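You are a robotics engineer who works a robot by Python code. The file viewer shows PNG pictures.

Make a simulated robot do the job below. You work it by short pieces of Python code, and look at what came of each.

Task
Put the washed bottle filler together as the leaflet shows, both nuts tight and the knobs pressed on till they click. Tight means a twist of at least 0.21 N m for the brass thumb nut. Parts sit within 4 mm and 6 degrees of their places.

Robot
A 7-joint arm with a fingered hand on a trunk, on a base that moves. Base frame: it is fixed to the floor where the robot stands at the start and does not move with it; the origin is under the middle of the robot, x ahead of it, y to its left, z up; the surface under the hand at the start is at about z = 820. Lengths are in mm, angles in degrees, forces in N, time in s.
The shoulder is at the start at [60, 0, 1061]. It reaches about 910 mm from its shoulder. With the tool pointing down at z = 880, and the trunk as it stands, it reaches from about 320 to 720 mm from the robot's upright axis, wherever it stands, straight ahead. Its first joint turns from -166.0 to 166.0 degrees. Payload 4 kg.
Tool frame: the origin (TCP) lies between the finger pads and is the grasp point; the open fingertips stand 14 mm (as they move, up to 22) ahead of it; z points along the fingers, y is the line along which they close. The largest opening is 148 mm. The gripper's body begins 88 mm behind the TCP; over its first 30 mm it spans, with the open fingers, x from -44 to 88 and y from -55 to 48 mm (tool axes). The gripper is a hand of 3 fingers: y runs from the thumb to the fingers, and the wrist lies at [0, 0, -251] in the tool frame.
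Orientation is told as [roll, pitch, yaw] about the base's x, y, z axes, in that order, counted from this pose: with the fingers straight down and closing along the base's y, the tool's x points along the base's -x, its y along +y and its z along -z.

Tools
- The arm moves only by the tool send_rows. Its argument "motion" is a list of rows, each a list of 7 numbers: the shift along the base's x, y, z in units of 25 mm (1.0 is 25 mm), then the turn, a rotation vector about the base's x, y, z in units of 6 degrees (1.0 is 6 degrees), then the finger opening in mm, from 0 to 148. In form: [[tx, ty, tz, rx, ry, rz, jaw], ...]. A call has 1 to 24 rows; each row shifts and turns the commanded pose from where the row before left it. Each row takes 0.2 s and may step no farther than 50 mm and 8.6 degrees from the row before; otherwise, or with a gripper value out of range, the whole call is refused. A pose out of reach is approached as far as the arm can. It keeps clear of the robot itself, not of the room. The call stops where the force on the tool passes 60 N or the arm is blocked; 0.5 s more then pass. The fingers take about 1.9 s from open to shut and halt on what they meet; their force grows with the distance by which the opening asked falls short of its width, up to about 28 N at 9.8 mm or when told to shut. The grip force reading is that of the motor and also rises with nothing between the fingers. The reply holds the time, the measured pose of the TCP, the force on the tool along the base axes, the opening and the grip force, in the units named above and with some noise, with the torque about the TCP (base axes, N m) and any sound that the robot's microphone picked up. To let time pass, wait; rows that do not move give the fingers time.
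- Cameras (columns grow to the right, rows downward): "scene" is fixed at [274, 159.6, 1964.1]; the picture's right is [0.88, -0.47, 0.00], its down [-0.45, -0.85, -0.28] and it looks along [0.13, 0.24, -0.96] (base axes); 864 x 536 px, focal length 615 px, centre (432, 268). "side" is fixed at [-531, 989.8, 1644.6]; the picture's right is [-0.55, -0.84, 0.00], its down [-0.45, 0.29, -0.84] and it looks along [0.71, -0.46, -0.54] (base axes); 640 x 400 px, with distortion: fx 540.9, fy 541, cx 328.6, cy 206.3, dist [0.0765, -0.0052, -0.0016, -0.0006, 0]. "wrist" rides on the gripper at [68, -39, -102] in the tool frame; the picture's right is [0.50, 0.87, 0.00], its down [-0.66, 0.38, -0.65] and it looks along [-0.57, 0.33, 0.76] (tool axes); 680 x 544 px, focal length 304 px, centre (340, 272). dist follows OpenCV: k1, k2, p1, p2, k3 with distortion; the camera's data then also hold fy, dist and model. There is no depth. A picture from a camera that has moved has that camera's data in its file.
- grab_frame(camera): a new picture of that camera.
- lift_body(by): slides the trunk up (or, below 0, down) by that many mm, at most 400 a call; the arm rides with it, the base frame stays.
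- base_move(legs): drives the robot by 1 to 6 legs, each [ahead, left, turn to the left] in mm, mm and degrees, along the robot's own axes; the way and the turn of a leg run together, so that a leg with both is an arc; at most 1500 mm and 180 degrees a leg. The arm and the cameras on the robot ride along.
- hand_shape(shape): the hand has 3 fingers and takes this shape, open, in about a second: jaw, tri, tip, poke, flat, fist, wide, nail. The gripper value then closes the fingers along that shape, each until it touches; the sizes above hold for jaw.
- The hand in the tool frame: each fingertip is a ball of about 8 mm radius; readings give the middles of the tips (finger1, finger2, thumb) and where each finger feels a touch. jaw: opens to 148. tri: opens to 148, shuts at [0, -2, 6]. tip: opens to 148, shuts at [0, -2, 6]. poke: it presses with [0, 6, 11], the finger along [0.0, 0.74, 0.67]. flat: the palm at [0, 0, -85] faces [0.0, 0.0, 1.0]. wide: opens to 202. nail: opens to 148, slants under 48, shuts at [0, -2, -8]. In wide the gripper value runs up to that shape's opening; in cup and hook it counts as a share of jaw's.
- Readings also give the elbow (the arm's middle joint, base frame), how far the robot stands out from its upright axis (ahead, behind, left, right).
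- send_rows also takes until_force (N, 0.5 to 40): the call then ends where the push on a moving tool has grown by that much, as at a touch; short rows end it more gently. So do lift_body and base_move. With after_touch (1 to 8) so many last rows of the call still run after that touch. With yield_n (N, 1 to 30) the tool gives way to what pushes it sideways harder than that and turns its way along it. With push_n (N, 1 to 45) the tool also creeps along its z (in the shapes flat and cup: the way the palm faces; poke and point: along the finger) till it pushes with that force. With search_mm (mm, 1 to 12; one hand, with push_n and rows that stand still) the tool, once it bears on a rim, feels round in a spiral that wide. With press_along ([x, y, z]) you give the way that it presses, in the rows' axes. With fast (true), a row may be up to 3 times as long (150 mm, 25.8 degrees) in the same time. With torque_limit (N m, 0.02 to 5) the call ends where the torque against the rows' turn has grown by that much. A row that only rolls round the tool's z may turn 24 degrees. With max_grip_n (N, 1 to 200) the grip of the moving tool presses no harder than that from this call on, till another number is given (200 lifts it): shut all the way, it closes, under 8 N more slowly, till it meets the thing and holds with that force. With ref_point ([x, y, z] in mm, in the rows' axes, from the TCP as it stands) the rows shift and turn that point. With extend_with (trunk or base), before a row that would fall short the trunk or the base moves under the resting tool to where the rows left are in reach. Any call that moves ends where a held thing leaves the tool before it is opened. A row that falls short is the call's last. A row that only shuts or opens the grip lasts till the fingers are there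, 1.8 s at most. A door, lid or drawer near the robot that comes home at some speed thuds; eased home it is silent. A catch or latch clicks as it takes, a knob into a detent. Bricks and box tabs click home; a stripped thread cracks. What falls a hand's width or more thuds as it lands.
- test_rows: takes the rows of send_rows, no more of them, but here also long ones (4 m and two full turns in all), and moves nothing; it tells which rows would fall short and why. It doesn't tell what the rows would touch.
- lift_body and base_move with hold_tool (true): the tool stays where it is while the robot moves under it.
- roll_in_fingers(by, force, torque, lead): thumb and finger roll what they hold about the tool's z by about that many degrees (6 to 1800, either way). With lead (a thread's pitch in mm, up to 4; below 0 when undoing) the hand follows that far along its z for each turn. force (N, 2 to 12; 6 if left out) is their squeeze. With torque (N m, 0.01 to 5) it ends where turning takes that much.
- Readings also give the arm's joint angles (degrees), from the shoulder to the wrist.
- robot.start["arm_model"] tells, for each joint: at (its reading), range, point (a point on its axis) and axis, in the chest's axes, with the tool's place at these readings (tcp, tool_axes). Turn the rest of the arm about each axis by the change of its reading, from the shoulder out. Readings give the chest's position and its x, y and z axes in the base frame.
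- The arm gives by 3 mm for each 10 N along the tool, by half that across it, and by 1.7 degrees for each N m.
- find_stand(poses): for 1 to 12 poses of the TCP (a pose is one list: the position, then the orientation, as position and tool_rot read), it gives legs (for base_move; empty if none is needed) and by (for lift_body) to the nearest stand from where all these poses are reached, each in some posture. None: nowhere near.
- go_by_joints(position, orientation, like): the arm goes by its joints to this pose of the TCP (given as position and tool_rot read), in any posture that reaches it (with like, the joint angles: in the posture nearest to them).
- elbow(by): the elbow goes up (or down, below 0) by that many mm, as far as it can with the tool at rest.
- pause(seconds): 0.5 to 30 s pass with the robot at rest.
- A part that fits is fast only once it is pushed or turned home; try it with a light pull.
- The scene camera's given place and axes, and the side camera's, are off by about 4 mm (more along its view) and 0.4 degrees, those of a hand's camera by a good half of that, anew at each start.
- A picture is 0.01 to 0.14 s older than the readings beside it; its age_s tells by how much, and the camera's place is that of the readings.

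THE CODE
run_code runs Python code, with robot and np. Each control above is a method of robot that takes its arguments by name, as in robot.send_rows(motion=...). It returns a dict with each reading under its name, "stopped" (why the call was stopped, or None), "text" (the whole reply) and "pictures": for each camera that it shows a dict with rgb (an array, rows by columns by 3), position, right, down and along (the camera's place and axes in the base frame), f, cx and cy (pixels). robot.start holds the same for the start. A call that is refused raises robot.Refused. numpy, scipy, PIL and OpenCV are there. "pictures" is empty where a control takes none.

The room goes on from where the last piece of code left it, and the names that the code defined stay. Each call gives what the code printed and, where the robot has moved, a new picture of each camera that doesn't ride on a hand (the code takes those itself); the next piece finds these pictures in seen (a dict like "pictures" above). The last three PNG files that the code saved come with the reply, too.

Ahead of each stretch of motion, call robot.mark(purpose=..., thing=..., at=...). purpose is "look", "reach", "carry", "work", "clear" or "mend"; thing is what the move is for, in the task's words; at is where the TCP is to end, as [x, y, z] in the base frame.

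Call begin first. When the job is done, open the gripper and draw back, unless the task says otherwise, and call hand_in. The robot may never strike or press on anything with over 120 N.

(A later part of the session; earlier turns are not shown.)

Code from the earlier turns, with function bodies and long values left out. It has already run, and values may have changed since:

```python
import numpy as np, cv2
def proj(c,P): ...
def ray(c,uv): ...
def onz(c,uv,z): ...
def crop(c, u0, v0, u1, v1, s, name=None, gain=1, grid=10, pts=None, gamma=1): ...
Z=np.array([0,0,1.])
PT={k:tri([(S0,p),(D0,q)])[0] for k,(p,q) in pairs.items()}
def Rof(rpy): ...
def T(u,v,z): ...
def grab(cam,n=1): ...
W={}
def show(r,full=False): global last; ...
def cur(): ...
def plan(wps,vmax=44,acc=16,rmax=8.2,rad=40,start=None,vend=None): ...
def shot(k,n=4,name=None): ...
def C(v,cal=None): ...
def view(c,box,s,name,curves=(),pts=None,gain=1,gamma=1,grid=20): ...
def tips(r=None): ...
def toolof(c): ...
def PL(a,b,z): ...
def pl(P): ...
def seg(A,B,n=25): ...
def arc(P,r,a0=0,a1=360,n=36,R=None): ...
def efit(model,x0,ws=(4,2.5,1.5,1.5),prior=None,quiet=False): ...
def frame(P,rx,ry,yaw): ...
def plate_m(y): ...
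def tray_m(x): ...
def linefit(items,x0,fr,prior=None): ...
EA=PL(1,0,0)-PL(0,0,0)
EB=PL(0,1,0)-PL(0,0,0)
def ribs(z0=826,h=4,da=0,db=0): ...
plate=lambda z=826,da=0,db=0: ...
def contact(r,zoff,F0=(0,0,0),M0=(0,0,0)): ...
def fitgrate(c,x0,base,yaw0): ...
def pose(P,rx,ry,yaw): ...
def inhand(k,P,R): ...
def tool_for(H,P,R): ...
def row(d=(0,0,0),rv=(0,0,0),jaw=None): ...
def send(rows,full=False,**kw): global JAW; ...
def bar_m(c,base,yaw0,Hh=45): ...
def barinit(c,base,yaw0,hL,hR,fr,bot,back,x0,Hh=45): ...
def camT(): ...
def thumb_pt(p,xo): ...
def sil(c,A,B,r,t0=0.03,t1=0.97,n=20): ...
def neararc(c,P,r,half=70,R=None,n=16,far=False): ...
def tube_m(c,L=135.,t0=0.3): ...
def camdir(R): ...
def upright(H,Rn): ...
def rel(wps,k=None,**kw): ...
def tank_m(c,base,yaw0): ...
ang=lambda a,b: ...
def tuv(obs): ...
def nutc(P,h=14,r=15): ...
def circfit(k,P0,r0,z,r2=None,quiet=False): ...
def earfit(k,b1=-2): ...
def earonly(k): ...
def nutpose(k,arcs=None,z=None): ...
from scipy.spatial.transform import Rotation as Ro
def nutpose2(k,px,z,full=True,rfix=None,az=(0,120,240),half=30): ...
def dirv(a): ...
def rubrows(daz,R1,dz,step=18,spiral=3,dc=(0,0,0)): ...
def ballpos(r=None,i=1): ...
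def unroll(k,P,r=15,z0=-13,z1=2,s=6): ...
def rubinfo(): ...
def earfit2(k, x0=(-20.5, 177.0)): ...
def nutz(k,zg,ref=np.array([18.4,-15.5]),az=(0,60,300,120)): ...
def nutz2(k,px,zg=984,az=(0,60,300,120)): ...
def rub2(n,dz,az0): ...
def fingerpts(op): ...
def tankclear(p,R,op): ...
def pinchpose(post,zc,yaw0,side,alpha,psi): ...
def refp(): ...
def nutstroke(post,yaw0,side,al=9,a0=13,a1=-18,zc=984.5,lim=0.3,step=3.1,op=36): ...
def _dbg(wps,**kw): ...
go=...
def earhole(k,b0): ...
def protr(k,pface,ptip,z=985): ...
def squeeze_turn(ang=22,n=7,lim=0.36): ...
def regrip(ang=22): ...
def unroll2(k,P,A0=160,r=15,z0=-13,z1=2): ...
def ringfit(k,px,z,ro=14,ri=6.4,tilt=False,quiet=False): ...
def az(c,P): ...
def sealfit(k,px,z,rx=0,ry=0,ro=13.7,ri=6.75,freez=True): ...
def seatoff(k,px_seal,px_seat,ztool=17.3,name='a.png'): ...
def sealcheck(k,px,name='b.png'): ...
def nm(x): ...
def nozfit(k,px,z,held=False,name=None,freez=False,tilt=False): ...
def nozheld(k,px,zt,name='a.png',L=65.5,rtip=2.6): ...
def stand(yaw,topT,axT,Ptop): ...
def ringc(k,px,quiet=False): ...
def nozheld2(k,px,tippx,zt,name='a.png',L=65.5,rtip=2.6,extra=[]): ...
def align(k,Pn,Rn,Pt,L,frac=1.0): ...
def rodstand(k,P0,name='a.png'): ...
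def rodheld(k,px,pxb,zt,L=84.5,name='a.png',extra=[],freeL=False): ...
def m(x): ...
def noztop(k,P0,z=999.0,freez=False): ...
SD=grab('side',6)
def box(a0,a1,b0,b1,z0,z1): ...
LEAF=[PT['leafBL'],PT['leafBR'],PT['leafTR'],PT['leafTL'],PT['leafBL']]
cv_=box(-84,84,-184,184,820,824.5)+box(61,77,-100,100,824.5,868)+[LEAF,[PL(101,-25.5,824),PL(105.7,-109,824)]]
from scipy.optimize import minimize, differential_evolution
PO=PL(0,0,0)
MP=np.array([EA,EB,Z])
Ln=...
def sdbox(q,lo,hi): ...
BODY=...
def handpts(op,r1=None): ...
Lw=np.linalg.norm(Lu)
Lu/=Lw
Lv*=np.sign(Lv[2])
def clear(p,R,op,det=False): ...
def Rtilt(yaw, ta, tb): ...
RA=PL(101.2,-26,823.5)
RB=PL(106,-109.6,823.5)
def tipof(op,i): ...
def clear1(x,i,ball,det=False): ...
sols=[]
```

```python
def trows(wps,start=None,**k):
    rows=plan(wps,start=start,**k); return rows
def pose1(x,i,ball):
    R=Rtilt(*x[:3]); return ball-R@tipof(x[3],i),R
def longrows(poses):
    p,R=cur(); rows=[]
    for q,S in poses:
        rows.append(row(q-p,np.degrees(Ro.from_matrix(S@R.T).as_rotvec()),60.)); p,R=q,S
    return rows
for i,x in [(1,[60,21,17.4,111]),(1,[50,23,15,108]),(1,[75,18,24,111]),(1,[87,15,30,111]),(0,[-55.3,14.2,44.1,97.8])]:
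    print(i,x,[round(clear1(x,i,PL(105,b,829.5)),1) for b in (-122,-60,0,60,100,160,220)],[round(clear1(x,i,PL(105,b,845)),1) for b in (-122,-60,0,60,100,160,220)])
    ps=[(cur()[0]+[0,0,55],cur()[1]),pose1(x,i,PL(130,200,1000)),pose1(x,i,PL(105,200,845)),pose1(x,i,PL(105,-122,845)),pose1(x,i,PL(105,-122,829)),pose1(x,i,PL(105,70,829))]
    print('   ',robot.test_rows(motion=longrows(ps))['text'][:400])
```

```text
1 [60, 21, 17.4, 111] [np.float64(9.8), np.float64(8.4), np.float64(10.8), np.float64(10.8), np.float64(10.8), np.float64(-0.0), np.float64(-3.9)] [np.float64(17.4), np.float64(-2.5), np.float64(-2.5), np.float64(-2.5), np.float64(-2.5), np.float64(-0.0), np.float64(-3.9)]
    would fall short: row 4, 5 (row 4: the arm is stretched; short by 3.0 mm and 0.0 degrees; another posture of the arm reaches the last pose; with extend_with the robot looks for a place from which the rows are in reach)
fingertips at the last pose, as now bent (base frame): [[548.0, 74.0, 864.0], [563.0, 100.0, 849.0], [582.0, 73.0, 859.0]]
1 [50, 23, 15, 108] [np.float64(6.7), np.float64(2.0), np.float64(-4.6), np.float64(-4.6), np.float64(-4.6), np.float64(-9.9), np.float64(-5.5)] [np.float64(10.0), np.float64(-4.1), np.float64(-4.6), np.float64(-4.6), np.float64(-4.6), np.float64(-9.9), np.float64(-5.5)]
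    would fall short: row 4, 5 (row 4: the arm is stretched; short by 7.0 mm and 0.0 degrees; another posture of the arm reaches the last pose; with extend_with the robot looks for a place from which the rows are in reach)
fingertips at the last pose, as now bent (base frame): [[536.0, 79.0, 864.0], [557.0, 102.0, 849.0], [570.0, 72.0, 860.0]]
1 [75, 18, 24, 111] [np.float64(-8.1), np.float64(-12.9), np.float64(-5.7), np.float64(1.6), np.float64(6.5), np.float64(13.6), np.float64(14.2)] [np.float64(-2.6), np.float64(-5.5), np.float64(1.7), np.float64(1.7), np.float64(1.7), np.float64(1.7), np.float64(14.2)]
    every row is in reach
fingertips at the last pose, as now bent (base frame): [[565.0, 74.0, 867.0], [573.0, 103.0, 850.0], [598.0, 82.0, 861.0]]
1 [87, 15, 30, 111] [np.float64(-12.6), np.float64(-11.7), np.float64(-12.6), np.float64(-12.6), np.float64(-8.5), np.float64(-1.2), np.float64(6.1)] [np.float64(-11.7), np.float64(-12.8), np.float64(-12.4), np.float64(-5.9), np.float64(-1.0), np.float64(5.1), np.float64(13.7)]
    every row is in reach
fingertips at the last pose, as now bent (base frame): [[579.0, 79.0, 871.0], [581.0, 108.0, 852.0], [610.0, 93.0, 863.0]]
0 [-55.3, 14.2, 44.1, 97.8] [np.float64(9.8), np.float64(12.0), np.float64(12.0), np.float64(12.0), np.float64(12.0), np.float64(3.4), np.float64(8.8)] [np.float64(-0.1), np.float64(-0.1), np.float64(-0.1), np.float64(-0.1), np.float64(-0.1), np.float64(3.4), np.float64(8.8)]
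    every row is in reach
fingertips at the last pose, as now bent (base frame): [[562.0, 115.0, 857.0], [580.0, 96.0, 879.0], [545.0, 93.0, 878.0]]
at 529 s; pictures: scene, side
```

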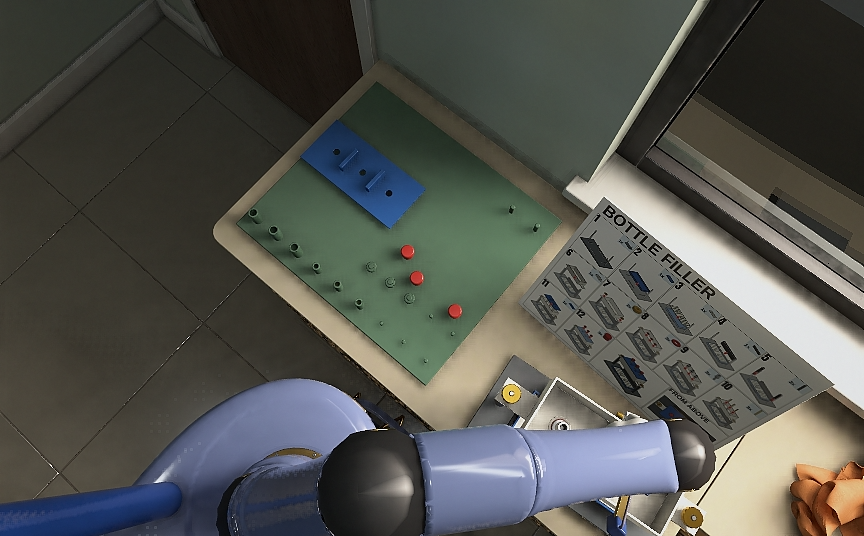

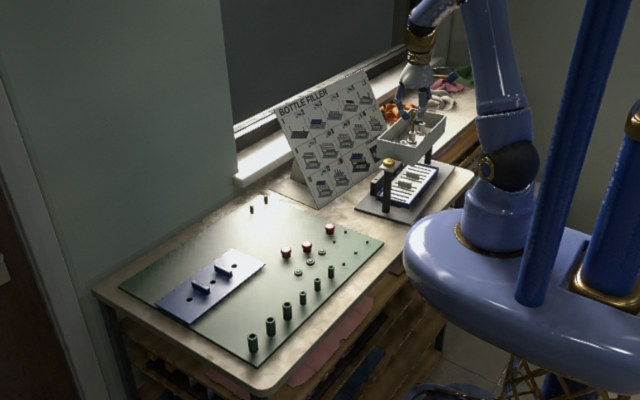

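```python
ex=(RA-RB)/np.linalg.norm(RA-RB)
def nest(R,op,s,lat):
    """TCP such that the three tip balls rest on the rod; lat = sideways offset of the tips' middle from the rod"""
    n=np.cross(ex,Z); c0=RA-s*ex+n*lat
    B=np.array([tipof(op,i)-[0,0,9.3] for i in range(3)])@R.T
    l=(B@n)+lat; h=np.where(np.abs(l)<12,np.sqrt(np.maximum(144-l*l,0)),-99)-B[:,2]
    H=max(h.max(),(819.5+9.3-823.5-B[:,2]).max())
    return c0+Z*H-R@np.array([0,0,9.3]),l,H-h
def vbest(R,op,s):
    best=None
    for lat in np.arange(-8,8.01,0.25):
        p,l,g=nest(R,op,s,lat)
        if best is None or (p+R@np.array([0,0,9.3]))[2]<best[0] : 
            if (l>1).any() and (l<-1).any() and np.abs(l).max()<11.9: best=((p+R@np.array([0,0,9.3]))[2],p,l,g,lat)
    return best
out=[]
for yaw in range(-200,71,10):
    bb=None
    for ta in range(0,27,3):
        for tb in (-10,0,10,20):
            R=Rtilt(yaw,ta,tb); b=vbest(R,0,9)
            if b is None: continue
            cl=clear(b[1],R,0)
            if bb is None or cl>bb[0]: bb=(cl,ta,tb,b,R)
    if bb: print(yaw,round(bb[0],1),bb[1:3],'l',bb[3][2].round(1),'gap',bb[3][3].round(1),clear(bb[3][1],bb[4],0,True))
```

```text
-200 -5.5 (21, -10) l [ 6.7 -1.2 11.7] gap [0.  3.1 8. ] {'bar': 4.7, 'tank': 47.9, 'leaf': -5.5, 'plate': 13.6, 'rods': 105.3, 'post': 154.4}
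-190 -4.7 (21, -10) l [ 8.5 -1.1 11.3] gap [0.  1.9 6.2] {'bar': 3.6, 'tank': 48.6, 'leaf': -4.7, 'plate': 12.9, 'rods': 106.2, 'post': 160.6}
-180 -5.1 (24, 20) l [10.3 -1.   9.4] gap [5.6 2.6 0. ] {'bar': 5.1, 'tank': 55.2, 'leaf': -5.1, 'plate': 13.5, 'rods': 113.4, 'post': 132.0}
-170 -6.5 (24, 20) l [11.1 -1.1  8. ] gap [7.5 4.2 0. ] {'bar': 6.6, 'tank': 54.6, 'leaf': -6.5, 'plate': 14.5, 'rods': 112.7, 'post': 131.8}
-160 -7.5 (18, 20) l [11.8 -1.2  6.7] gap [10.4  4.3  0. ] {'bar': 4.4, 'tank': 42.4, 'leaf': -7.5, 'plate': 14.5, 'rods': 99.8, 'post': 123.0}
-150 -5.3 (6, 0) l [11.4 -2.4  4.5] gap [6.5 0.  0. ] {'bar': -5.3, 'tank': 16.4, 'leaf': -5.3, 'plate': 10.9, 'rods': 70.3, 'post': 132.5}
-140 -4.9 (9, 0) l [11.7 -1.8  2.9] gap [7.3 0.4 0. ] {'bar': -0.2, 'tank': 22.2, 'leaf': -4.9, 'plate': 11.7, 'rods': 76.7, 'post': 130.1}
-130 -0.4 (12, 20) l [ 4.7 -7.8 -5.9] gap [0.  6.4 0. ] {'bar': 1.2, 'tank': 22.3, 'leaf': -0.4, 'plate': 6.8, 'rods': 78.3, 'post': 107.2}
-120 -1.0 (9, -10) l [ 6.4 -5.6 -5.3] gap [0.  0.  2.4] {'bar': 0.5, 'tank': 16.9, 'leaf': -1.0, 'plate': 7.8, 'rods': 71.8, 'post': 132.7}
-110 -0.9 (12, -10) l [ 5.8 -4.9 -6.9] gap [0.  0.  4.1] {'bar': -0.9, 'tank': 22.3, 'leaf': -0.8, 'plate': 8.6, 'rods': 77.9, 'post': 135.3}
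-100 -2.0 (9, 0) l [11.7  2.8 -1.8] gap [7.6 0.  0.6] {'bar': -2.0, 'tank': 22.1, 'leaf': 0.2, 'plate': 11.4, 'rods': 76.7, 'post': 113.6}
-90 -1.3 (15, -10) l [11.8  4.8 -1.6] gap [9.5 0.  3.1] {'bar': 2.0, 'tank': 35.0, 'leaf': -1.3, 'plate': 13.2, 'rods': 91.2, 'post': 126.0}
-80 0.5 (18, -10) l [11.8  6.8 -1.3] gap [8.6 0.  2.6] {'bar': 2.6, 'tank': 41.9, 'leaf': 0.5, 'plate': 13.1, 'rods': 98.9, 'post': 122.3}
-70 1.1 (18, -10) l [11.4  8.6 -1.2] gap [6.3 0.  1.2] {'bar': 1.3, 'tank': 35.4, 'leaf': 1.1, 'plate': 12.5, 'rods': 88.8, 'post': 116.2}
-60 0.6 (21, 20) l [ 9.6 10.4 -1.2] gap [0.  5.6 1.9] {'bar': 2.8, 'tank': 33.8, 'leaf': 0.6, 'plate': 12.9, 'rods': 94.2, 'post': 73.2}
-50 0.2 (15, 20) l [ 8.8 11.7 -1. ] gap [0.  9.2 1.9] {'bar': 0.2, 'tank': 13.7, 'leaf': 1.2, 'plate': 13.1, 'rods': 73.6, 'post': 59.7}
-40 0.2 (12, 20) l [ 6.8 11.9 -1.5] gap [ 0.  11.5  3.4] {'bar': 0.2, 'tank': 0.6, 'leaf': 0.6, 'plate': 13.7, 'rods': 58.2, 'post': 56.3}
-30 -5.7 (0, 20) l [ 4.8 11.7 -2.2] gap [ 0.  12.2  3.4] {'bar': -5.7, 'tank': -4.2, 'leaf': 10.6, 'plate': 13.2, 'rods': 45.5, 'post': 56.0}
-20 -8.9 (9, 20) l [ -7.1   2.  -11.4] gap [ 0.1  0.  11.2] {'bar': -6.4, 'tank': -8.9, 'leaf': 6.3, 'plate': 5.5, 'rods': 34.1, 'post': 67.5}
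-10 -9.6 (0, 20) l [ -8.2   2.4 -10.7] gap [0.2 0.  8.1] {'bar': -9.6, 'tank': -8.5, 'leaf': 13.7, 'plate': 4.1, 'rods': 34.1, 'post': 77.7}
0 -12.7 (21, 10) l [-2.6  8.7 -2.3] gap [0.  0.1 2. ] {'bar': 8.8, 'tank': -12.6, 'leaf': -12.7, 'plate': 10.2, 'rods': 41.5, 'post': 120.9}
10 -12.1 (21, 0) l [-3.2  8.9 -1.1] gap [1.5 0.2 0. ] {'bar': 6.8, 'tank': -10.5, 'leaf': -12.1, 'plate': 10.6, 'rods': 43.4, 'post': 132.6}
20 -10.5 (18, 0) l [-1.3 11.7  3.1] gap [1.3 6.2 0. ] {'bar': 4.6, 'tank': -10.5, 'leaf': -8.7, 'plate': 12.3, 'rods': 44.6, 'post': 135.0}
30 -4.7 (18, -10) l [-1.5 11.7  4.7] gap [3.4 8.7 0. ] {'bar': 4.1, 'tank': -4.7, 'leaf': -4.1, 'plate': 13.5, 'rods': 58.1, 'post': 147.6}
40 0.5 (18, -10) l [-1.3 11.8  6.8] gap [2.6 8.6 0. ] {'bar': 2.6, 'tank': 5.2, 'leaf': 0.5, 'plate': 13.1, 'rods': 71.6, 'post': 153.1}
50 1.1 (18, -10) l [-1.2 11.4  8.6] gap [1.2 6.3 0. ] {'bar': 1.3, 'tank': 17.1, 'leaf': 1.1, 'plate': 12.5, 'rods': 86.3, 'post': 159.3}
60 0.6 (21, 20) l [-1.2  9.6 10.4] gap [1.9 0.  5.6] {'bar': 2.8, 'tank': 37.9, 'leaf': 0.6, 'plate': 12.9, 'rods': 89.1, 'post': 127.6}
70 0.2 (15, 20) l [-1.   8.8 11.7] gap [1.9 0.  9.2] {'bar': 0.2, 'tank': 37.3, 'leaf': 1.2, 'plate': 13.1, 'rods': 88.7, 'post': 118.5}
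at 529 s; pictures: none, as the robot has not moved
```

```python
p0=cur()[0]; q=PL(112,60,1075)
robot.mark(purpose='mend',thing='fallen yellow rod',at=[float(v) for v in PL(105,-122,834)])
r=go([(np.array([p0[0],p0[1],1085]),cur()[1],24),(np.array([p0[0],p0[1],1112]),14,24),(q,55,24)],rad=25)
r=robot.hand_shape(shape='poke'); show(r,True); JAW=r['grip_width']
shot(153,name='a.png')
SD=grab('side',6); s2=C(SD); pp=proj(s2,cur()[0]+[0,0,70])[0]; crop(s2,int(pp[0])-50,max(0,int(pp[1])-60),int(pp[0])+50,int(pp[1])+50,9,'b.png',grid=10,gamma=0.7)
```

```text
t 531.7 stop None pos [572.9, 132.9, 1074.2] uv [ 581.   -91.4 1074.2] rot [0.0, 0.1, 54.7] F [-0.1, 0.0, -0.5] M [-0.01, 0.01, 0.03] w 24.9 g 0.0
    {"joints allow a turn about the tool's z of": [360.0, -30.0]}
t: 533.3
position: [573.0, 132.9, 1074.0]
tool_rot: [0.0, 0.1, 54.7]
ft_force: [0.5, 0.8, 0.8]
torque: [-0.03, 0.03, 0.02]
grip_width: 0.0
grasp_force: 0.0
shape: poke
fingertips: [[14.7, 8.1, -29.0], [-15.6, 8.4, -30.9], [0.1, 4.6, 5.3]]
joint angles: [27.2, 31.4, -0.9, 81.3, 0.5, 67.2, -150.9]
elbow: [263.2, 166.3, 1416.5]
trunk travel left (down, up): [-583.0, 7.0]
robot x, y, heading: [1.7, 164.7, 21.7]
stands out: [571.0, 334.0, 341.0, 341.0]
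chest position: [0.8, 163.3, 1147.1]
chest axes: [[0.9281, 0.3723, -0.0001], [-0.3723, 0.9281, 0.0], [0.0001, 0.0, 1.0]]
at 533 s; pictures: scene, side, a.png, b.png
```

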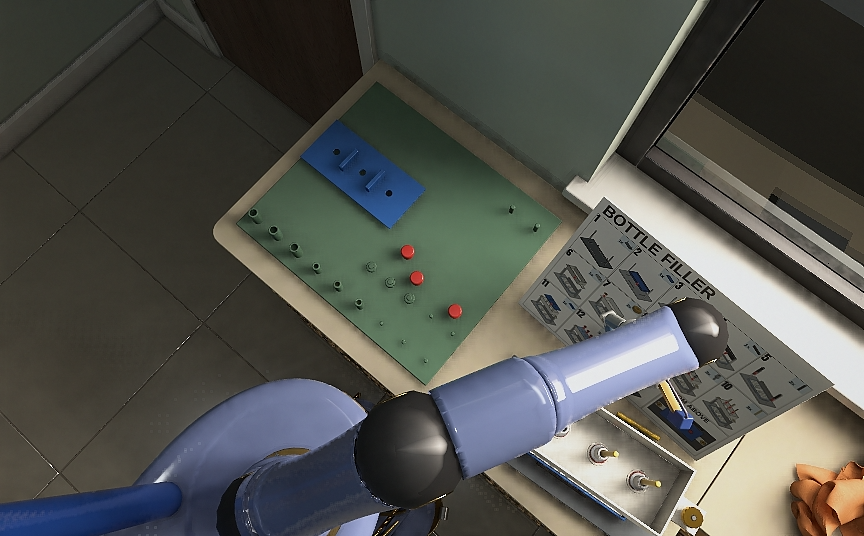

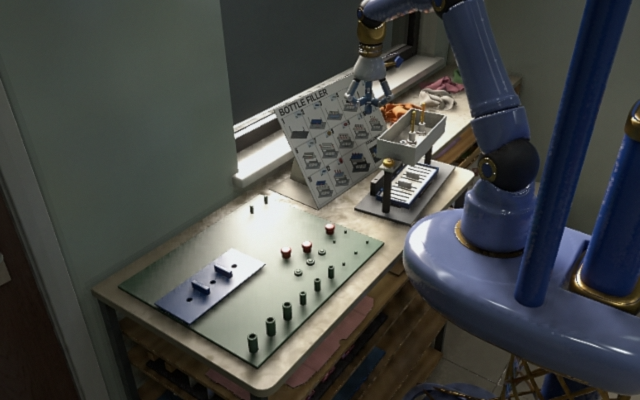

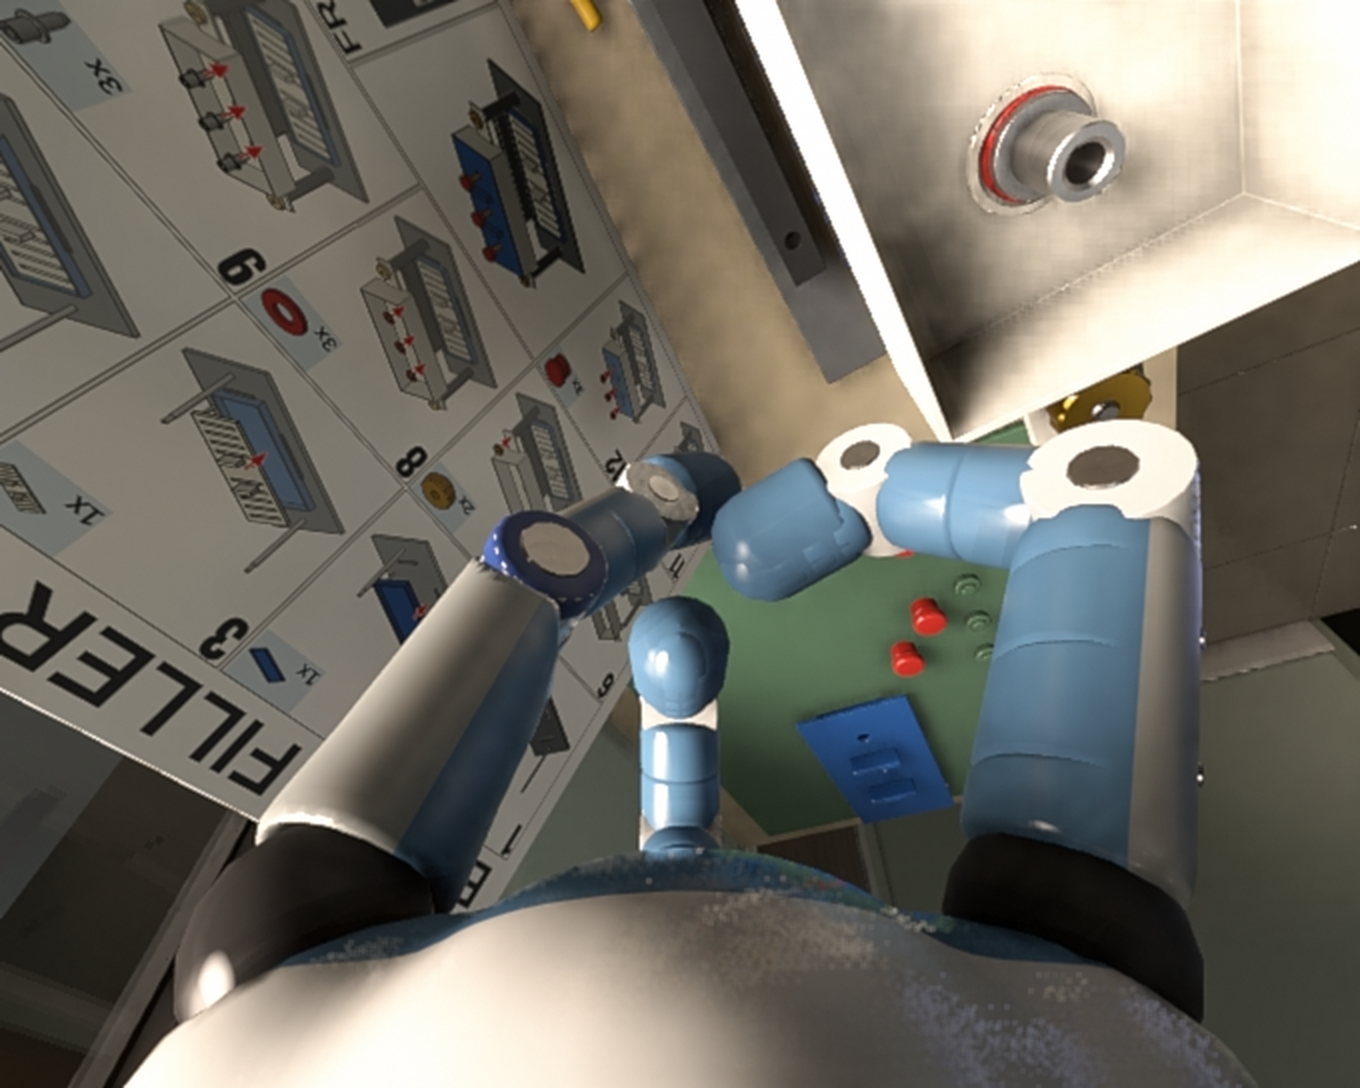

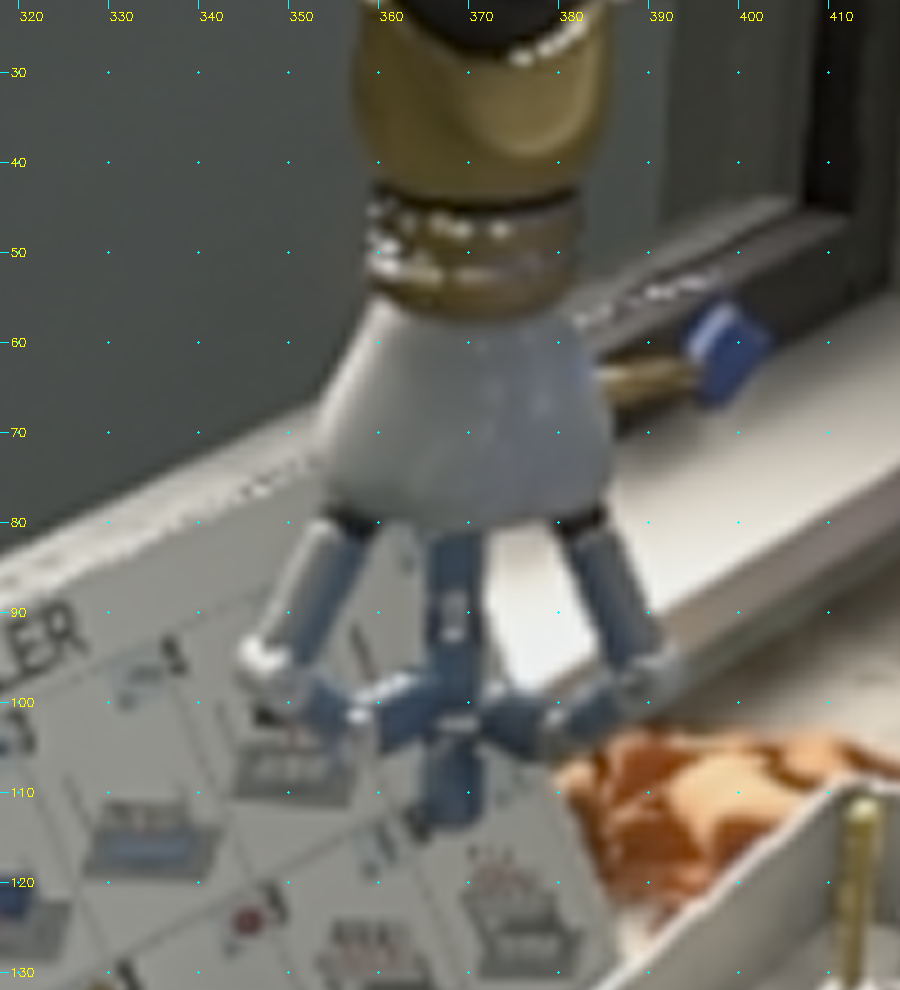

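```python
c=C(153); p,Rt=toolof(W[153]); o=Rt.T@(c['position']-p)
def joint(px,a,off,c=c,p=p,Rt=Rt):
    o=Rt.T@(c['position']-p); d=Rt.T@ray(c,px); e=dirv(a); n=np.array([-e[1],e[0],0]); n*=np.sign(n@o)
    t=(off-n@o)/(n@d); P=o+t*d; return np.array([P@e,P[2]-3.3]).round(1)
for off in (7,9,11):
    print(off,'f1 DIP',joint((431,227.5),30,off),'PIP',joint((552,233),30,off),'th DIP',joint((332,244),270,off),'PIP',joint((277,275),270,off))
c2=C(152); p2,R2=toolof(W[152])
for off in (7,9,11): print('tip shape op 24',off,joint((418,211),30,off,c2,p2,R2),joint((486,245),30,off,c2,p2,R2))
print(pl(onz(c,(298,13),823.5)))
```

```text
7 f1 DIP [ 37.9 -19.9] PIP [ 63.5 -42.7] th DIP [ 8.7 -8.6] PIP [ 26.8 -37.3]
9 f1 DIP [ 37.9 -22.6] PIP [ 62.7 -44.7] th DIP [  9.7 -11.8] PIP [ 27.3 -39.5]
11 f1 DIP [ 38.  -25.4] PIP [ 61.9 -46.8] th DIP [ 10.7 -14.9] PIP [ 27.7 -41.7]
tip shape op 24 7 [35.9 -7.2] [ 49.3 -37.8]
tip shape op 24 9 [ 36.  -10.4] [ 49. -40.]
tip shape op 24 11 [ 36.1 -13.5] [ 48.7 -42.2]
[103.32 -25.78 823.5 ]
at 533 s; pictures: none, as the robot has not moved
```

```python
def fingers(spec):
    out=[]
    for a,P in zip((30,150,270),spec):
        d=dirv(a)
        for (r0,z0,q0),(r1,z1,q1) in zip(P[:-1],P[1:]):
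            for t in np.linspace(0,1,8): out.append([*((r0+(r1-r0)*t)*d[:2]),z0+(z1-z0)*t,q0+(q1-q0)*t])
    return np.array(out)
BODY=np.array([[0,0,-105,47],[0,0,-120,46],[0,0,-145,38],[0,0,-175,35],[0,0,-210,39],[0,0,-251,43],[75,-43,-112,19],[55,-32,-118,9],[40,-23,-120,9]],float)
def spec_tip(op):
    rd=np.interp(op,[0,10,24,32,50,116,148],[24,28.5,35,38,45,70,82]); rp=np.interp(op,[0,10,24,32,50,116,148],[42,45.5,50,53,58,74,80]); zp=np.interp(op,[0,50,116,148],[-39,-41,-47,-52]); zd=np.interp(op,[0,50,116],[-9,-12,-16])
    return [[(8+op/2,6,8),(rd,zd,9),(rp,zp,11.5),(32,-90,12)]]*3
cur_=[(17,-30,8),(38,-21,9),(63,-43.5,11.5),(32,-90,12)]
SPEC={'poke':[cur_,cur_,[(-4.6,5.3,8),(9,-10,9),(27,-38.5,11.5),(32,-90,12)]],'flat':[[(32,15,8),(32,-7,9),(32,-40,11.5),(32,-90,12)]]*3}
SH=np.array([0.7,163.3,1147.])+60*dirv(21.86)
def armpts(Wr):
    d=Wr-SH; D=np.linalg.norm(d); l1,l2=340.,325.
    if D>l1+l2-8: return None
    e=d/D; up=Z-e*e[2]; up/=np.linalg.norm(up); x=(D*D+l1*l1-l2*l2)/(2*D); E=SH+e*x+up*np.sqrt(l1*l1-x*x)
    return np.array([[*(E+(Wr-E)*t),55-15*t] for t in np.linspace(0,1,10)]+[[*(SH+(E-SH)*t),58] for t in (0.6,0.8)])
def clr(p,R,spec,det=False,skip=None):
    H=np.vstack([fingers(spec),BODY]); H[:,2]+=3.3; Q=H[:,:3]@R.T+p; rr=H[:,3]
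    m=np.ones(len(H),bool)
    if skip is not None: m[24*skip:24*skip+5]=False
    tab=(Q[m,2]-rr[m]-819.5).min()
    A=armpts(p+R@np.array([0,0,-251.]))
    if A is None: return -50 if not det else 'reach'
    Q=np.vstack([Q,A[:,:3]]); rr=np.r_[rr,A[:,3]]; q=(Q-PO)@MP.T
    l=np.c_[(Q-PT['leafBL'])@Lu,(Q-PT['leafBL'])@Lv,(Q-PT['leafBL'])@Ln]
    d={'bar':(sdbox(q,[61,-110,820],[77.5,101,868])-rr).min(),'tank':(sdbox(q,[-53,-120,964],[56.5,120,1018])-rr).min(),'leaf':(sdbox(l,[0,0,-3],[Lw,301,0])-rr).min(),
       'plate':(sdbox(q,[-84,-184,815],[84,184,824.5])-rr).min(),'rods':(sdbox(q,[-4,-76,935],[8,76,1060])-rr).min(),'post':min((sdbox(q,[-10,150,815],[10,170,990])-rr).min(),(sdbox(q,[-20,120,962],[20,182,990])-rr).min()),
       'tray':(sdbox(q,[-58,-125,815],[58,125,862])-rr).min(),'table':tab+4}
    return {k:round(float(v),1) for k,v in d.items()} if det else min(d.values())
def ballpose(spec,i,R,ball):
    r0,z0,_=spec[i][0]; return ball-R@np.array([*(r0*dirv((30,150,270)[i])[:2]),z0+3.3])
def score(x,shape,i,balls,det=False):
    spec=spec_tip(x[3]) if shape=='tip' else SPEC[shape]; R=Rtilt(*x[:3])
    v=[clr(ballpose(spec,i,R,b),R,spec,det,i) for b in balls]; return v if det else min(v)
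balls=[PL(105.5,-122,829.5),PL(105.5,-122,840),PL(103,-30,840),PL(102,70,829.5)]
import time; t0=time.time()
for shape,i in [('poke',2),('flat',0),('flat',1),('flat',2),('tip',0),('tip',1)]:
    res=differential_evolution(lambda x:-score(x,shape,i,balls),[(-200,75),(-10,45),(-65,65),(0,148)],seed=1,maxiter=28,popsize=10,tol=1e-3,polish=False)
    print(shape,i,res.x.round(1),round(-res.fun,1),score(res.x,shape,i,balls[:1],True),round(time.time()-t0))
```

```text
poke 2 [-65.5  12.3  11.6 127. ] -4.6 [{'bar': -1.2, 'tank': 21.4, 'leaf': -4.6, 'plate': 12.8, 'rods': 44.5, 'post': 134.1, 'tray': 18.6, 'table': 17.7}] 10
flat 0 [-33.9   9.1  64.4 126.9] -0.2 [{'bar': 0.3, 'tank': 5.7, 'leaf': -0.2, 'plate': 14.1, 'rods': 47.2, 'post': 49.6, 'tray': 0.3, 'table': 11.9}] 19
flat 1 [75.  15.9 64.6 74.7] -1.7 [{'bar': 7.1, 'tank': 11.3, 'leaf': -1.3, 'plate': 14.1, 'rods': 54.8, 'post': 55.2, 'tray': 15.4, 'table': 11.5}] 28
flat 2 [-174.8    2.    35.9  147.8] -7.5 [{'bar': 11.8, 'tank': -3.6, 'leaf': -7.5, 'plate': 14.1, 'rods': 34.4, 'post': 108.3, 'tray': 5.2, 'table': 18.0}] 37
tip 0 [-50.6  11.4  53.1  89.1] 9.4 [{'bar': 14.2, 'tank': 15.9, 'leaf': 9.4, 'plate': 14.1, 'rods': 37.1, 'post': 78.4, 'tray': 18.9, 'table': 9.6}] 48
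tip 1 [69.3 11.4 51.  85.1] 9.4 [{'bar': 21.9, 'tank': 16.0, 'leaf': 9.4, 'plate': 14.1, 'rods': 38.1, 'post': 82.9, 'tray': 29.2, 'table': 9.7}] 57
at 533 s; pictures: none, as the robot has not moved
```

```python
def lean(x,i):
    sp=spec_tip(x[3])[0]; e=dirv((30,150,270)[i]); v=np.array([*((sp[1][0]-sp[0][0])*e[:2]),sp[1][1]-sp[0][1]]); v=MP@(Rtilt(*x[:3])@v); return np.degrees(np.arctan2(v[1],v[2])),np.degrees(np.arctan2(v[0],v[2]))
balls=[PL(105.5,-122,829.5),PL(105.5,-122,839.5),PL(103,-30,839.5),PL(102,70,829.5)]
for i,yr in ((1,(30,100)),(0,(-90,-20))):
  for want in (9,6):
    def f(x):
        s=score(x,'tip',i,balls); return lean(x,i)[0]+12*max(0,want-s)
    res=differential_evolution(f,[yr,(0,35),(0,65),(60,148)],seed=1,maxiter=35,popsize=10,tol=1e-3,polish=False)
    x=res.x; R=Rtilt(*x[:3]); sp=spec_tip(x[3]); Wr=ballpose(sp,i,R,balls[0])+R@np.array([0,0,-251.])
    print(i,want,x.round(1),'lean',np.round(lean(x,i)),round(score(x,'tip',i,balls),1),score(x,'tip',i,balls[:2],True),'wrist',pl(Wr),np.linalg.norm(Wr-SH).round())
```

```text
1 9 [64.9 15.4 39.3 82.9] lean [62. 37.] 9.0 [{'bar': 22.4, 'tank': 18.1, 'leaf': 9.0, 'plate': 14.1, 'rods': 49.8, 'post': 114.0, 'tray': 27.6, 'table': 12.0}, {'bar': 22.4, 'tank': 10.0, 'leaf': 13.9, 'plate': 18.2, 'rods': 48.7, 'post': 121.0, 'tray': 33.7, 'table': 22.0}] wrist [ 155.36    6.97 1055.52] 590.0
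1 6 [60.1 22.1 21.1 93.3] lean [41. 35.] 6.0 [{'bar': 22.5, 'tank': 21.1, 'leaf': 6.5, 'plate': 14.1, 'rods': 27.2, 'post': 108.6, 'tray': 34.4, 'table': 15.7}, {'bar': 22.5, 'tank': 14.7, 'leaf': 10.9, 'plate': 18.2, 'rods': 35.8, 'post': 116.6, 'tray': 38.9, 'table': 25.7}] wrist [ 181.73  -74.34 1079.82] 657.0
0 9 [-54.5  14.8  40.1  83. ] lean [63. 37.] 9.1 [{'bar': 22.3, 'tank': 17.5, 'leaf': 9.1, 'plate': 14.1, 'rods': 37.2, 'post': 112.4, 'tray': 27.8, 'table': 11.9}, {'bar': 22.3, 'tank': 10.0, 'leaf': 14.0, 'plate': 18.2, 'rods': 35.2, 'post': 119.5, 'tray': 34.1, 'table': 21.9}] wrist [ 153.14   10.03 1054.23] 587.0
0 6 [-62.5  22.6  20.8  91.5] lean [41. 36.] 6.0 [{'bar': 22.5, 'tank': 12.3, 'leaf': 6.0, 'plate': 14.1, 'rods': 26.5, 'post': 107.8, 'tray': 30.3, 'table': 15.5}, {'bar': 22.5, 'tank': 8.4, 'leaf': 10.9, 'plate': 18.2, 'rods': 35.1, 'post': 115.8, 'tray': 35.0, 'table': 25.5}] wrist [ 182.31  -73.84 1079.35] 657.0
at 533 s; pictures: none, as the robot has not moved
```

```python
cands=[(1,[64.9,15.4,39.3,82.9]),(1,[62,19,30,88]),(0,[-54.5,14.8,40.1,83]),(0,[-58,18.5,31,87])]
for i,x in cands:
    print(i,x,np.round(lean(x,i)))
    for z in (829.5,839.5):
        print('  z',z,[(b,round(float(score(x,'tip',i,[PL(103,b,z)])),1)) for b in (-122,-60,0,40,70,100,130,160,200,240)])
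    print('  a=112',[(b,round(float(score(x,'tip',i,[PL(112,b,839.5)])),1)) for b in (0,40,70,100,130,160,200,240)])
    print('  a=125',[(b,round(float(score(x,'tip',i,[PL(125,b,839.5)])),1)) for b in (40,70,100,130,160,200,240)])
    # from above, narrow opening
    R=Rtilt(*x[:3]); pf=ballpose(spec_tip(x[3]),i,R,PL(105.5,-122,839.5))
    for op in (40,x[3]):
        o=[]
        for h in (0,20,40,60,80,100,130,160,200,240):
            v=[(clr(pf+Z*h+EA*da,R,spec_tip(op)),da) for da in range(-5,120,5)]; o.append((h,round(float(max(v)[0]),1),max(v)[1]))
        print('  above op',op,o)
```

```text
1 [64.9, 15.4, 39.3, 82.9] [62. 37.]
  z 829.5 [(-122, 11.2), (-60, 9.0), (0, 9.0), (40, 9.0), (70, 9.0), (100, 9.0), (130, 9.0), (160, 9.0), (200, 12.0), (240, 12.0)]
  z 839.5 [(-122, 9.0), (-60, 9.0), (0, 9.0), (40, 9.0), (70, 9.0), (100, 9.0), (130, 16.2), (160, 16.2), (200, 21.0), (240, 22.0)]
  a=112 [(0, 13.2), (40, 13.2), (70, 13.2), (100, 13.2), (130, 15.1), (160, 19.0), (200, 22.0), (240, 22.0)]
  a=125 [(40, 13.0), (70, 13.0), (100, 13.0), (130, 13.0), (160, 19.7), (200, 22.0), (240, 22.0)]
  above op 40 [(0, 14.2, 5), (20, 11.1, 20), (40, 12.2, 30), (60, 17.7, 35), (80, 23.2, 40), (100, 28.6, 45), (130, 41.4, 45), (160, 57.5, 45), (200, 80.2, 40), (240, 102.1, 35)]
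  above op 82.9 [(0, 10.0, 0), (20, 3.1, 20), (40, 4.6, 30), (60, 9.4, 35), (80, 14.2, 40), (100, 21.7, 45), (130, 34.3, 50), (160, 50.5, 45), (200, 76.9, 40), (240, 96.8, 40)]
1 [62, 19, 30, 88] [52. 35.]
  z 829.5 [(-122, 7.6), (-60, 7.8), (0, 7.8), (40, 7.8), (70, 7.8), (100, 7.8), (130, 7.8), (160, 7.8), (200, 14.0), (240, 14.0)]
  z 839.5 [(-122, 6.7), (-60, 6.5), (0, 6.5), (40, 6.5), (70, 6.5), (100, 6.5), (130, 8.5), (160, 16.2), (200, 17.9), (240, 24.0)]
  a=112 [(0, 10.7), (40, 10.7), (70, 10.7), (100, 10.7), (130, 11.5), (160, 17.8), (200, 24.0), (240, 24.0)]
  a=125 [(40, 11.8), (70, 11.8), (100, 11.8), (130, 11.8), (160, 17.8), (200, 24.0), (240, 24.0)]
  above op 40 [(0, 13.4, 0), (20, 12.6, 15), (40, 13.8, 25), (60, 19.1, 30), (80, 23.3, 35), (100, 28.7, 40), (130, 40.6, 40), (160, 52.1, 35), (200, 74.0, 30), (240, 88.1, 15)]
  above op 88 [(0, 8.1, 0), (20, 4.0, 15), (40, 7.1, 25), (60, 10.2, 30), (80, 15.0, 40), (100, 21.7, 40), (130, 33.6, 40), (160, 45.6, 35), (200, 73.9, 30), (240, 80.8, 15)]
0 [-54.5, 14.8, 40.1, 83] [63. 37.]
  z 829.5 [(-122, 11.3), (-60, 9.3), (0, 9.3), (40, 9.3), (70, 9.3), (100, 9.3), (130, 9.3), (160, 9.3), (200, 11.9), (240, 11.9)]
  z 839.5 [(-122, 9.0), (-60, 9.0), (0, 9.0), (40, 9.0), (70, 9.0), (100, 9.0), (130, 16.2), (160, 16.2), (200, 21.0), (240, 21.9)]
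  a=112 [(0, 13.2), (40, 13.2), (70, 13.2), (100, 13.2), (130, 15.2), (160, 19.3), (200, 21.9), (240, 21.9)]
  a=125 [(40, 13.3), (70, 13.3), (100, 13.3), (130, 13.3), (160, 20.1), (200, 21.9), (240, 21.9)]
  above op 40 [(0, 14.6, 5), (20, 10.4, 20), (40, 12.5, 30), (60, 18.0, 35), (80, 23.5, 40), (100, 28.9, 45), (130, 41.4, 45), (160, 57.7, 45), (200, 80.6, 40), (240, 102.3, 35)]
  above op 83 [(0, 10.0, 0), (20, 2.9, 20), (40, 4.4, 30), (60, 9.1, 35), (80, 14.3, 45), (100, 21.5, 45), (130, 34.4, 50), (160, 50.9, 45), (200, 77.3, 40), (240, 96.9, 40)]
0 [-58, 18.5, 31, 87] [53. 36.]
  z 829.5 [(-122, 8.7), (-60, 7.4), (0, 7.4), (40, 7.4), (70, 7.4), (100, 7.4), (130, 7.4), (160, 7.4), (200, 13.8), (240, 13.8)]
  z 839.5 [(-122, 4.6), (-60, 4.6), (0, 4.6), (40, 5.5), (70, 6.8), (100, 6.8), (130, 9.7), (160, 16.2), (200, 18.1), (240, 23.8)]
  a=112 [(0, 10.4), (40, 11.1), (70, 11.1), (100, 11.1), (130, 12.3), (160, 17.4), (200, 23.8), (240, 23.8)]
  a=125 [(40, 11.5), (70, 11.5), (100, 11.5), (130, 11.5), (160, 17.5), (200, 23.8), (240, 23.8)]
  above op 40 [(0, 9.3, 5), (20, 11.0, 15), (40, 13.8, 25), (60, 17.8, 30), (80, 22.1, 35), (100, 27.5, 40), (130, 41.4, 45), (160, 56.0, 45), (200, 75.9, 35), (240, 91.0, 20)]
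  above op 87 [(0, 7.1, 5), (20, 4.0, 20), (40, 5.6, 25), (60, 10.6, 35), (80, 16.0, 40), (100, 21.5, 45), (130, 35.6, 45), (160, 49.3, 45), (200, 74.2, 35), (240, 84.5, 20)]
at 533 s; pictures: none, as the robot has not moved
```

```python
XP=[-54.5,14.8,40.1,83]; RP=Rtilt(*XP[:3]); SP=spec_tip(83)
def bp(a,b,z): return ballpose(SP,0,RP,PL(a,b,z))
def pathclear(rows,start=None,specf=spec_tip,skip=0,lag=None):
    p,R=start or cur(); o=[]
    for q in rows:
        p=p+25*np.array(q[:3]); R=Ro.from_rotvec(np.radians(6*np.array(q[3:6]))).as_matrix()@R
        d=clr(p,R,specf(q[6] if lag is None else lag),True,skip)
        o.append((min(d,key=d.get),min(d.values())) if isinstance(d,dict) else ('reach',-99))
    return o
J0=JAW; JAW=148
wps=[(bp(135,150,980),Rtilt(-25,10,25),83),(bp(120,150,885),RP,83),(bp(112,110,846),RP,83)]
rows=plan(wps,vmax=40,acc=12,rad=30); JAW=J0
print(len(rows),pathclear(rows)); print(pathclear(rows,lag=148)[:10])
ps=[(w[0],w[1]) for w in wps]+[(bp(108,-122,840),RP),(bp(106,-122,829),RP),(bp(102,100,829),RP),(PL(103,190,900),Rof([0,0,-63])),(PL(103,190,835),Rof([0,0,-63])),(PL(60,230,960),Rof([0,0,-63]))]
print(robot.test_rows(motion=longrows(ps))['text'])
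def Rhor(psi,pitch=0):
    z=dirv(psi+22); x=Z; return np.array([x,np.cross(z,x),z]).T
for psi in (60,75,90,105):
    H=T(428.5,311,900)
    ps2=ps[-3:-2]+[(PL(60,250,990),Rof([0,0,-63])),(H+[0,0,70],Rhor(psi)),(H,Rhor(psi))]
    print(psi,robot.test_rows(motion=longrows(ps2))['text'][:330])
```

```text
19 [('rods', 16.9), ('rods', 19.3), ('rods', 25.0), ('tank', 21.7), ('tank', 14.6), ('tank', 8.9), ('tank', 13.0), ('tank', 23.4), ('tank', 34.5), ('tank', 31.4), ('tank', 24.6), ('tank', 18.0), ('tank', 11.6), ('tank', 2.0), ('tank', -3.1), ('tank', -5.7), ('tank', -2.3), ('tank', 3.3), ('tank', 7.4)]
[('rods', 16.3), ('rods', 17.1), ('rods', 21.4), ('tank', 21.3), ('tank', 13.7), ('tank', 9.5), ('tank', 16.6), ('tank', 29.4), ('tank', 36.0), ('tank', 28.4)]
every row is in reach
fingertips at the last pose, as now bent (base frame): [[447.0, 277.0, 988.0], [461.0, 249.0, 990.0], [451.0, 262.0, 954.0]]
60 every row is in reach
fingertips at the last pose, as now bent (base frame): [[283.0, 418.0, 914.0], [283.0, 416.0, 883.0], [285.0, 452.0, 899.0]]
75 every row is in reach
fingertips at the last pose, as now bent (base frame): [[291.0, 420.0, 914.0], [291.0, 418.0, 883.0], [284.0, 454.0, 899.0]]
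90 every row is in reach
fingertips at the last pose, as now bent (base frame): [[298.0, 424.0, 914.0], [299.0, 422.0, 883.0], [282.0, 455.0, 899.0]]
105 every row is in reach
fingertips at the last pose, as now bent (base frame): [[303.0, 430.0, 914.0], [305.0, 428.0, 883.0], [281.0, 455.0, 899.0]]
at 533 s; pictures: scene, side
```

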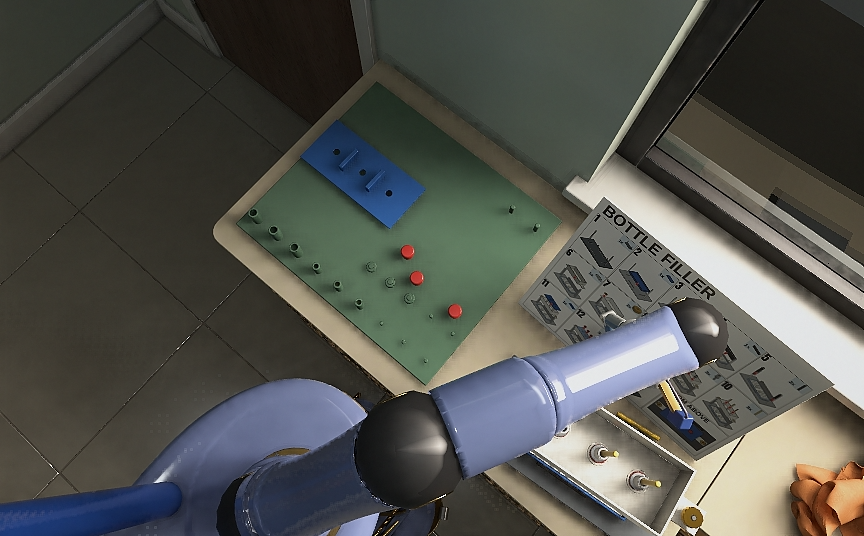

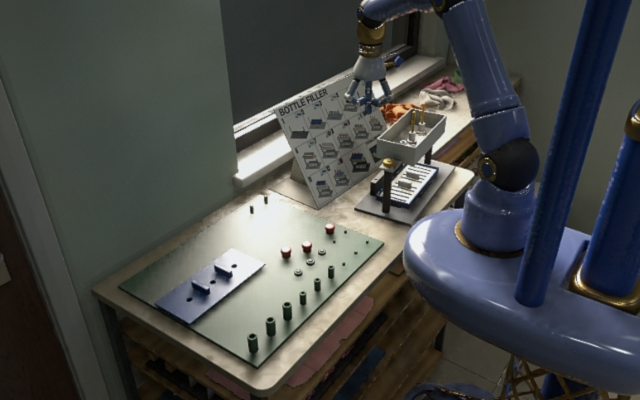

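```python
J0=JAW; JAW=148
wps=[(PL(150,135,1045),Rtilt(15,5,10),83),(bp(150,205,935),Rtilt(-40,12,32),83),(bp(125,190,858),RP,83),(bp(113,120,843),RP,83)]
rows=plan(wps,vmax=42,acc=12,rad=30); JAW=J0
pc=pathclear(rows); print(len(rows),pc); pc2=pathclear(rows,lag=148)[:9]; print(pc2)
if min(v for k,v in pc+pc2)>10:
    r=robot.hand_shape(shape='nail'); show(r); JAW=r['grip_width']
    r=go(wps,vmax=42,acc=12,rad=30,full=True)
    shot(154,name='a.png')
    SD=grab('side',4); s2=C(SD); crop(s2,290,70,450,230,6,'b.png',grid=20,gamma=0.7)
```

```text
19 [('rods', 18.8), ('rods', 25.9), ('tank', 30.3), ('tank', 26.6), ('tank', 35.7), ('tank', 50.5), ('leaf', 59.7), ('leaf', 55.7), ('leaf', 52.8), ('tank', 49.4), ('tank', 42.1), ('tank', 38.7), ('tank', 39.6), ('tank', 39.6), ('tank', 38.6), ('post', 29.7), ('tank', 21.9), ('tank', 13.7), ('tank', 12.0)]
[('rods', 17.5), ('rods', 21.7), ('tank', 30.3), ('tank', 24.4), ('tank', 32.7), ('leaf', 42.8), ('leaf', 33.7), ('leaf', 27.3), ('leaf', 23.5)]
t 534.2 stop None pos [573.0, 132.9, 1074.0] uv [ 581.1  -91.4 1074. ] rot [0.0, 0.0, 54.7] F [0.3, -0.5, -2.1] M [-0.01, -0.06, 0.02] w 146.4 g 0.1
t: 538.6
position: [544.4, 156.2, 883.9]
tool_rot: [-24.1, -36.4, -46.0]
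ft_force: [0.3, 0.1, -0.9]
torque: [0.01, 0.0, -0.03]
grip_width: 83.2
grasp_force: 0.1
shape: nail
fingertips: [[42.6, 24.2, 5.6], [-43.1, 24.7, 6.4], [0.3, -49.4, 6.5]]
joint angles: [-23.1, 60.9, -40.1, 96.5, -11.1, 40.7, -7.6]
elbow: [290.9, 387.5, 1284.4]
joints allow a turn about the tool's z of: [230.0, -200.0]
trunk travel left (down, up): [-583.0, 7.0]
robot x, y, heading: [1.7, 164.7, 21.7]
stands out: [596.0, 334.0, 341.0, 327.0]
chest position: [-1.2, 164.0, 1145.6]
chest axes: [[0.9281, 0.3723, -0.0001], [-0.3723, 0.9281, -0.0001], [0.0, 0.0002, 1.0]]
at 539 s; pictures: scene, side, a.png, b.png
```

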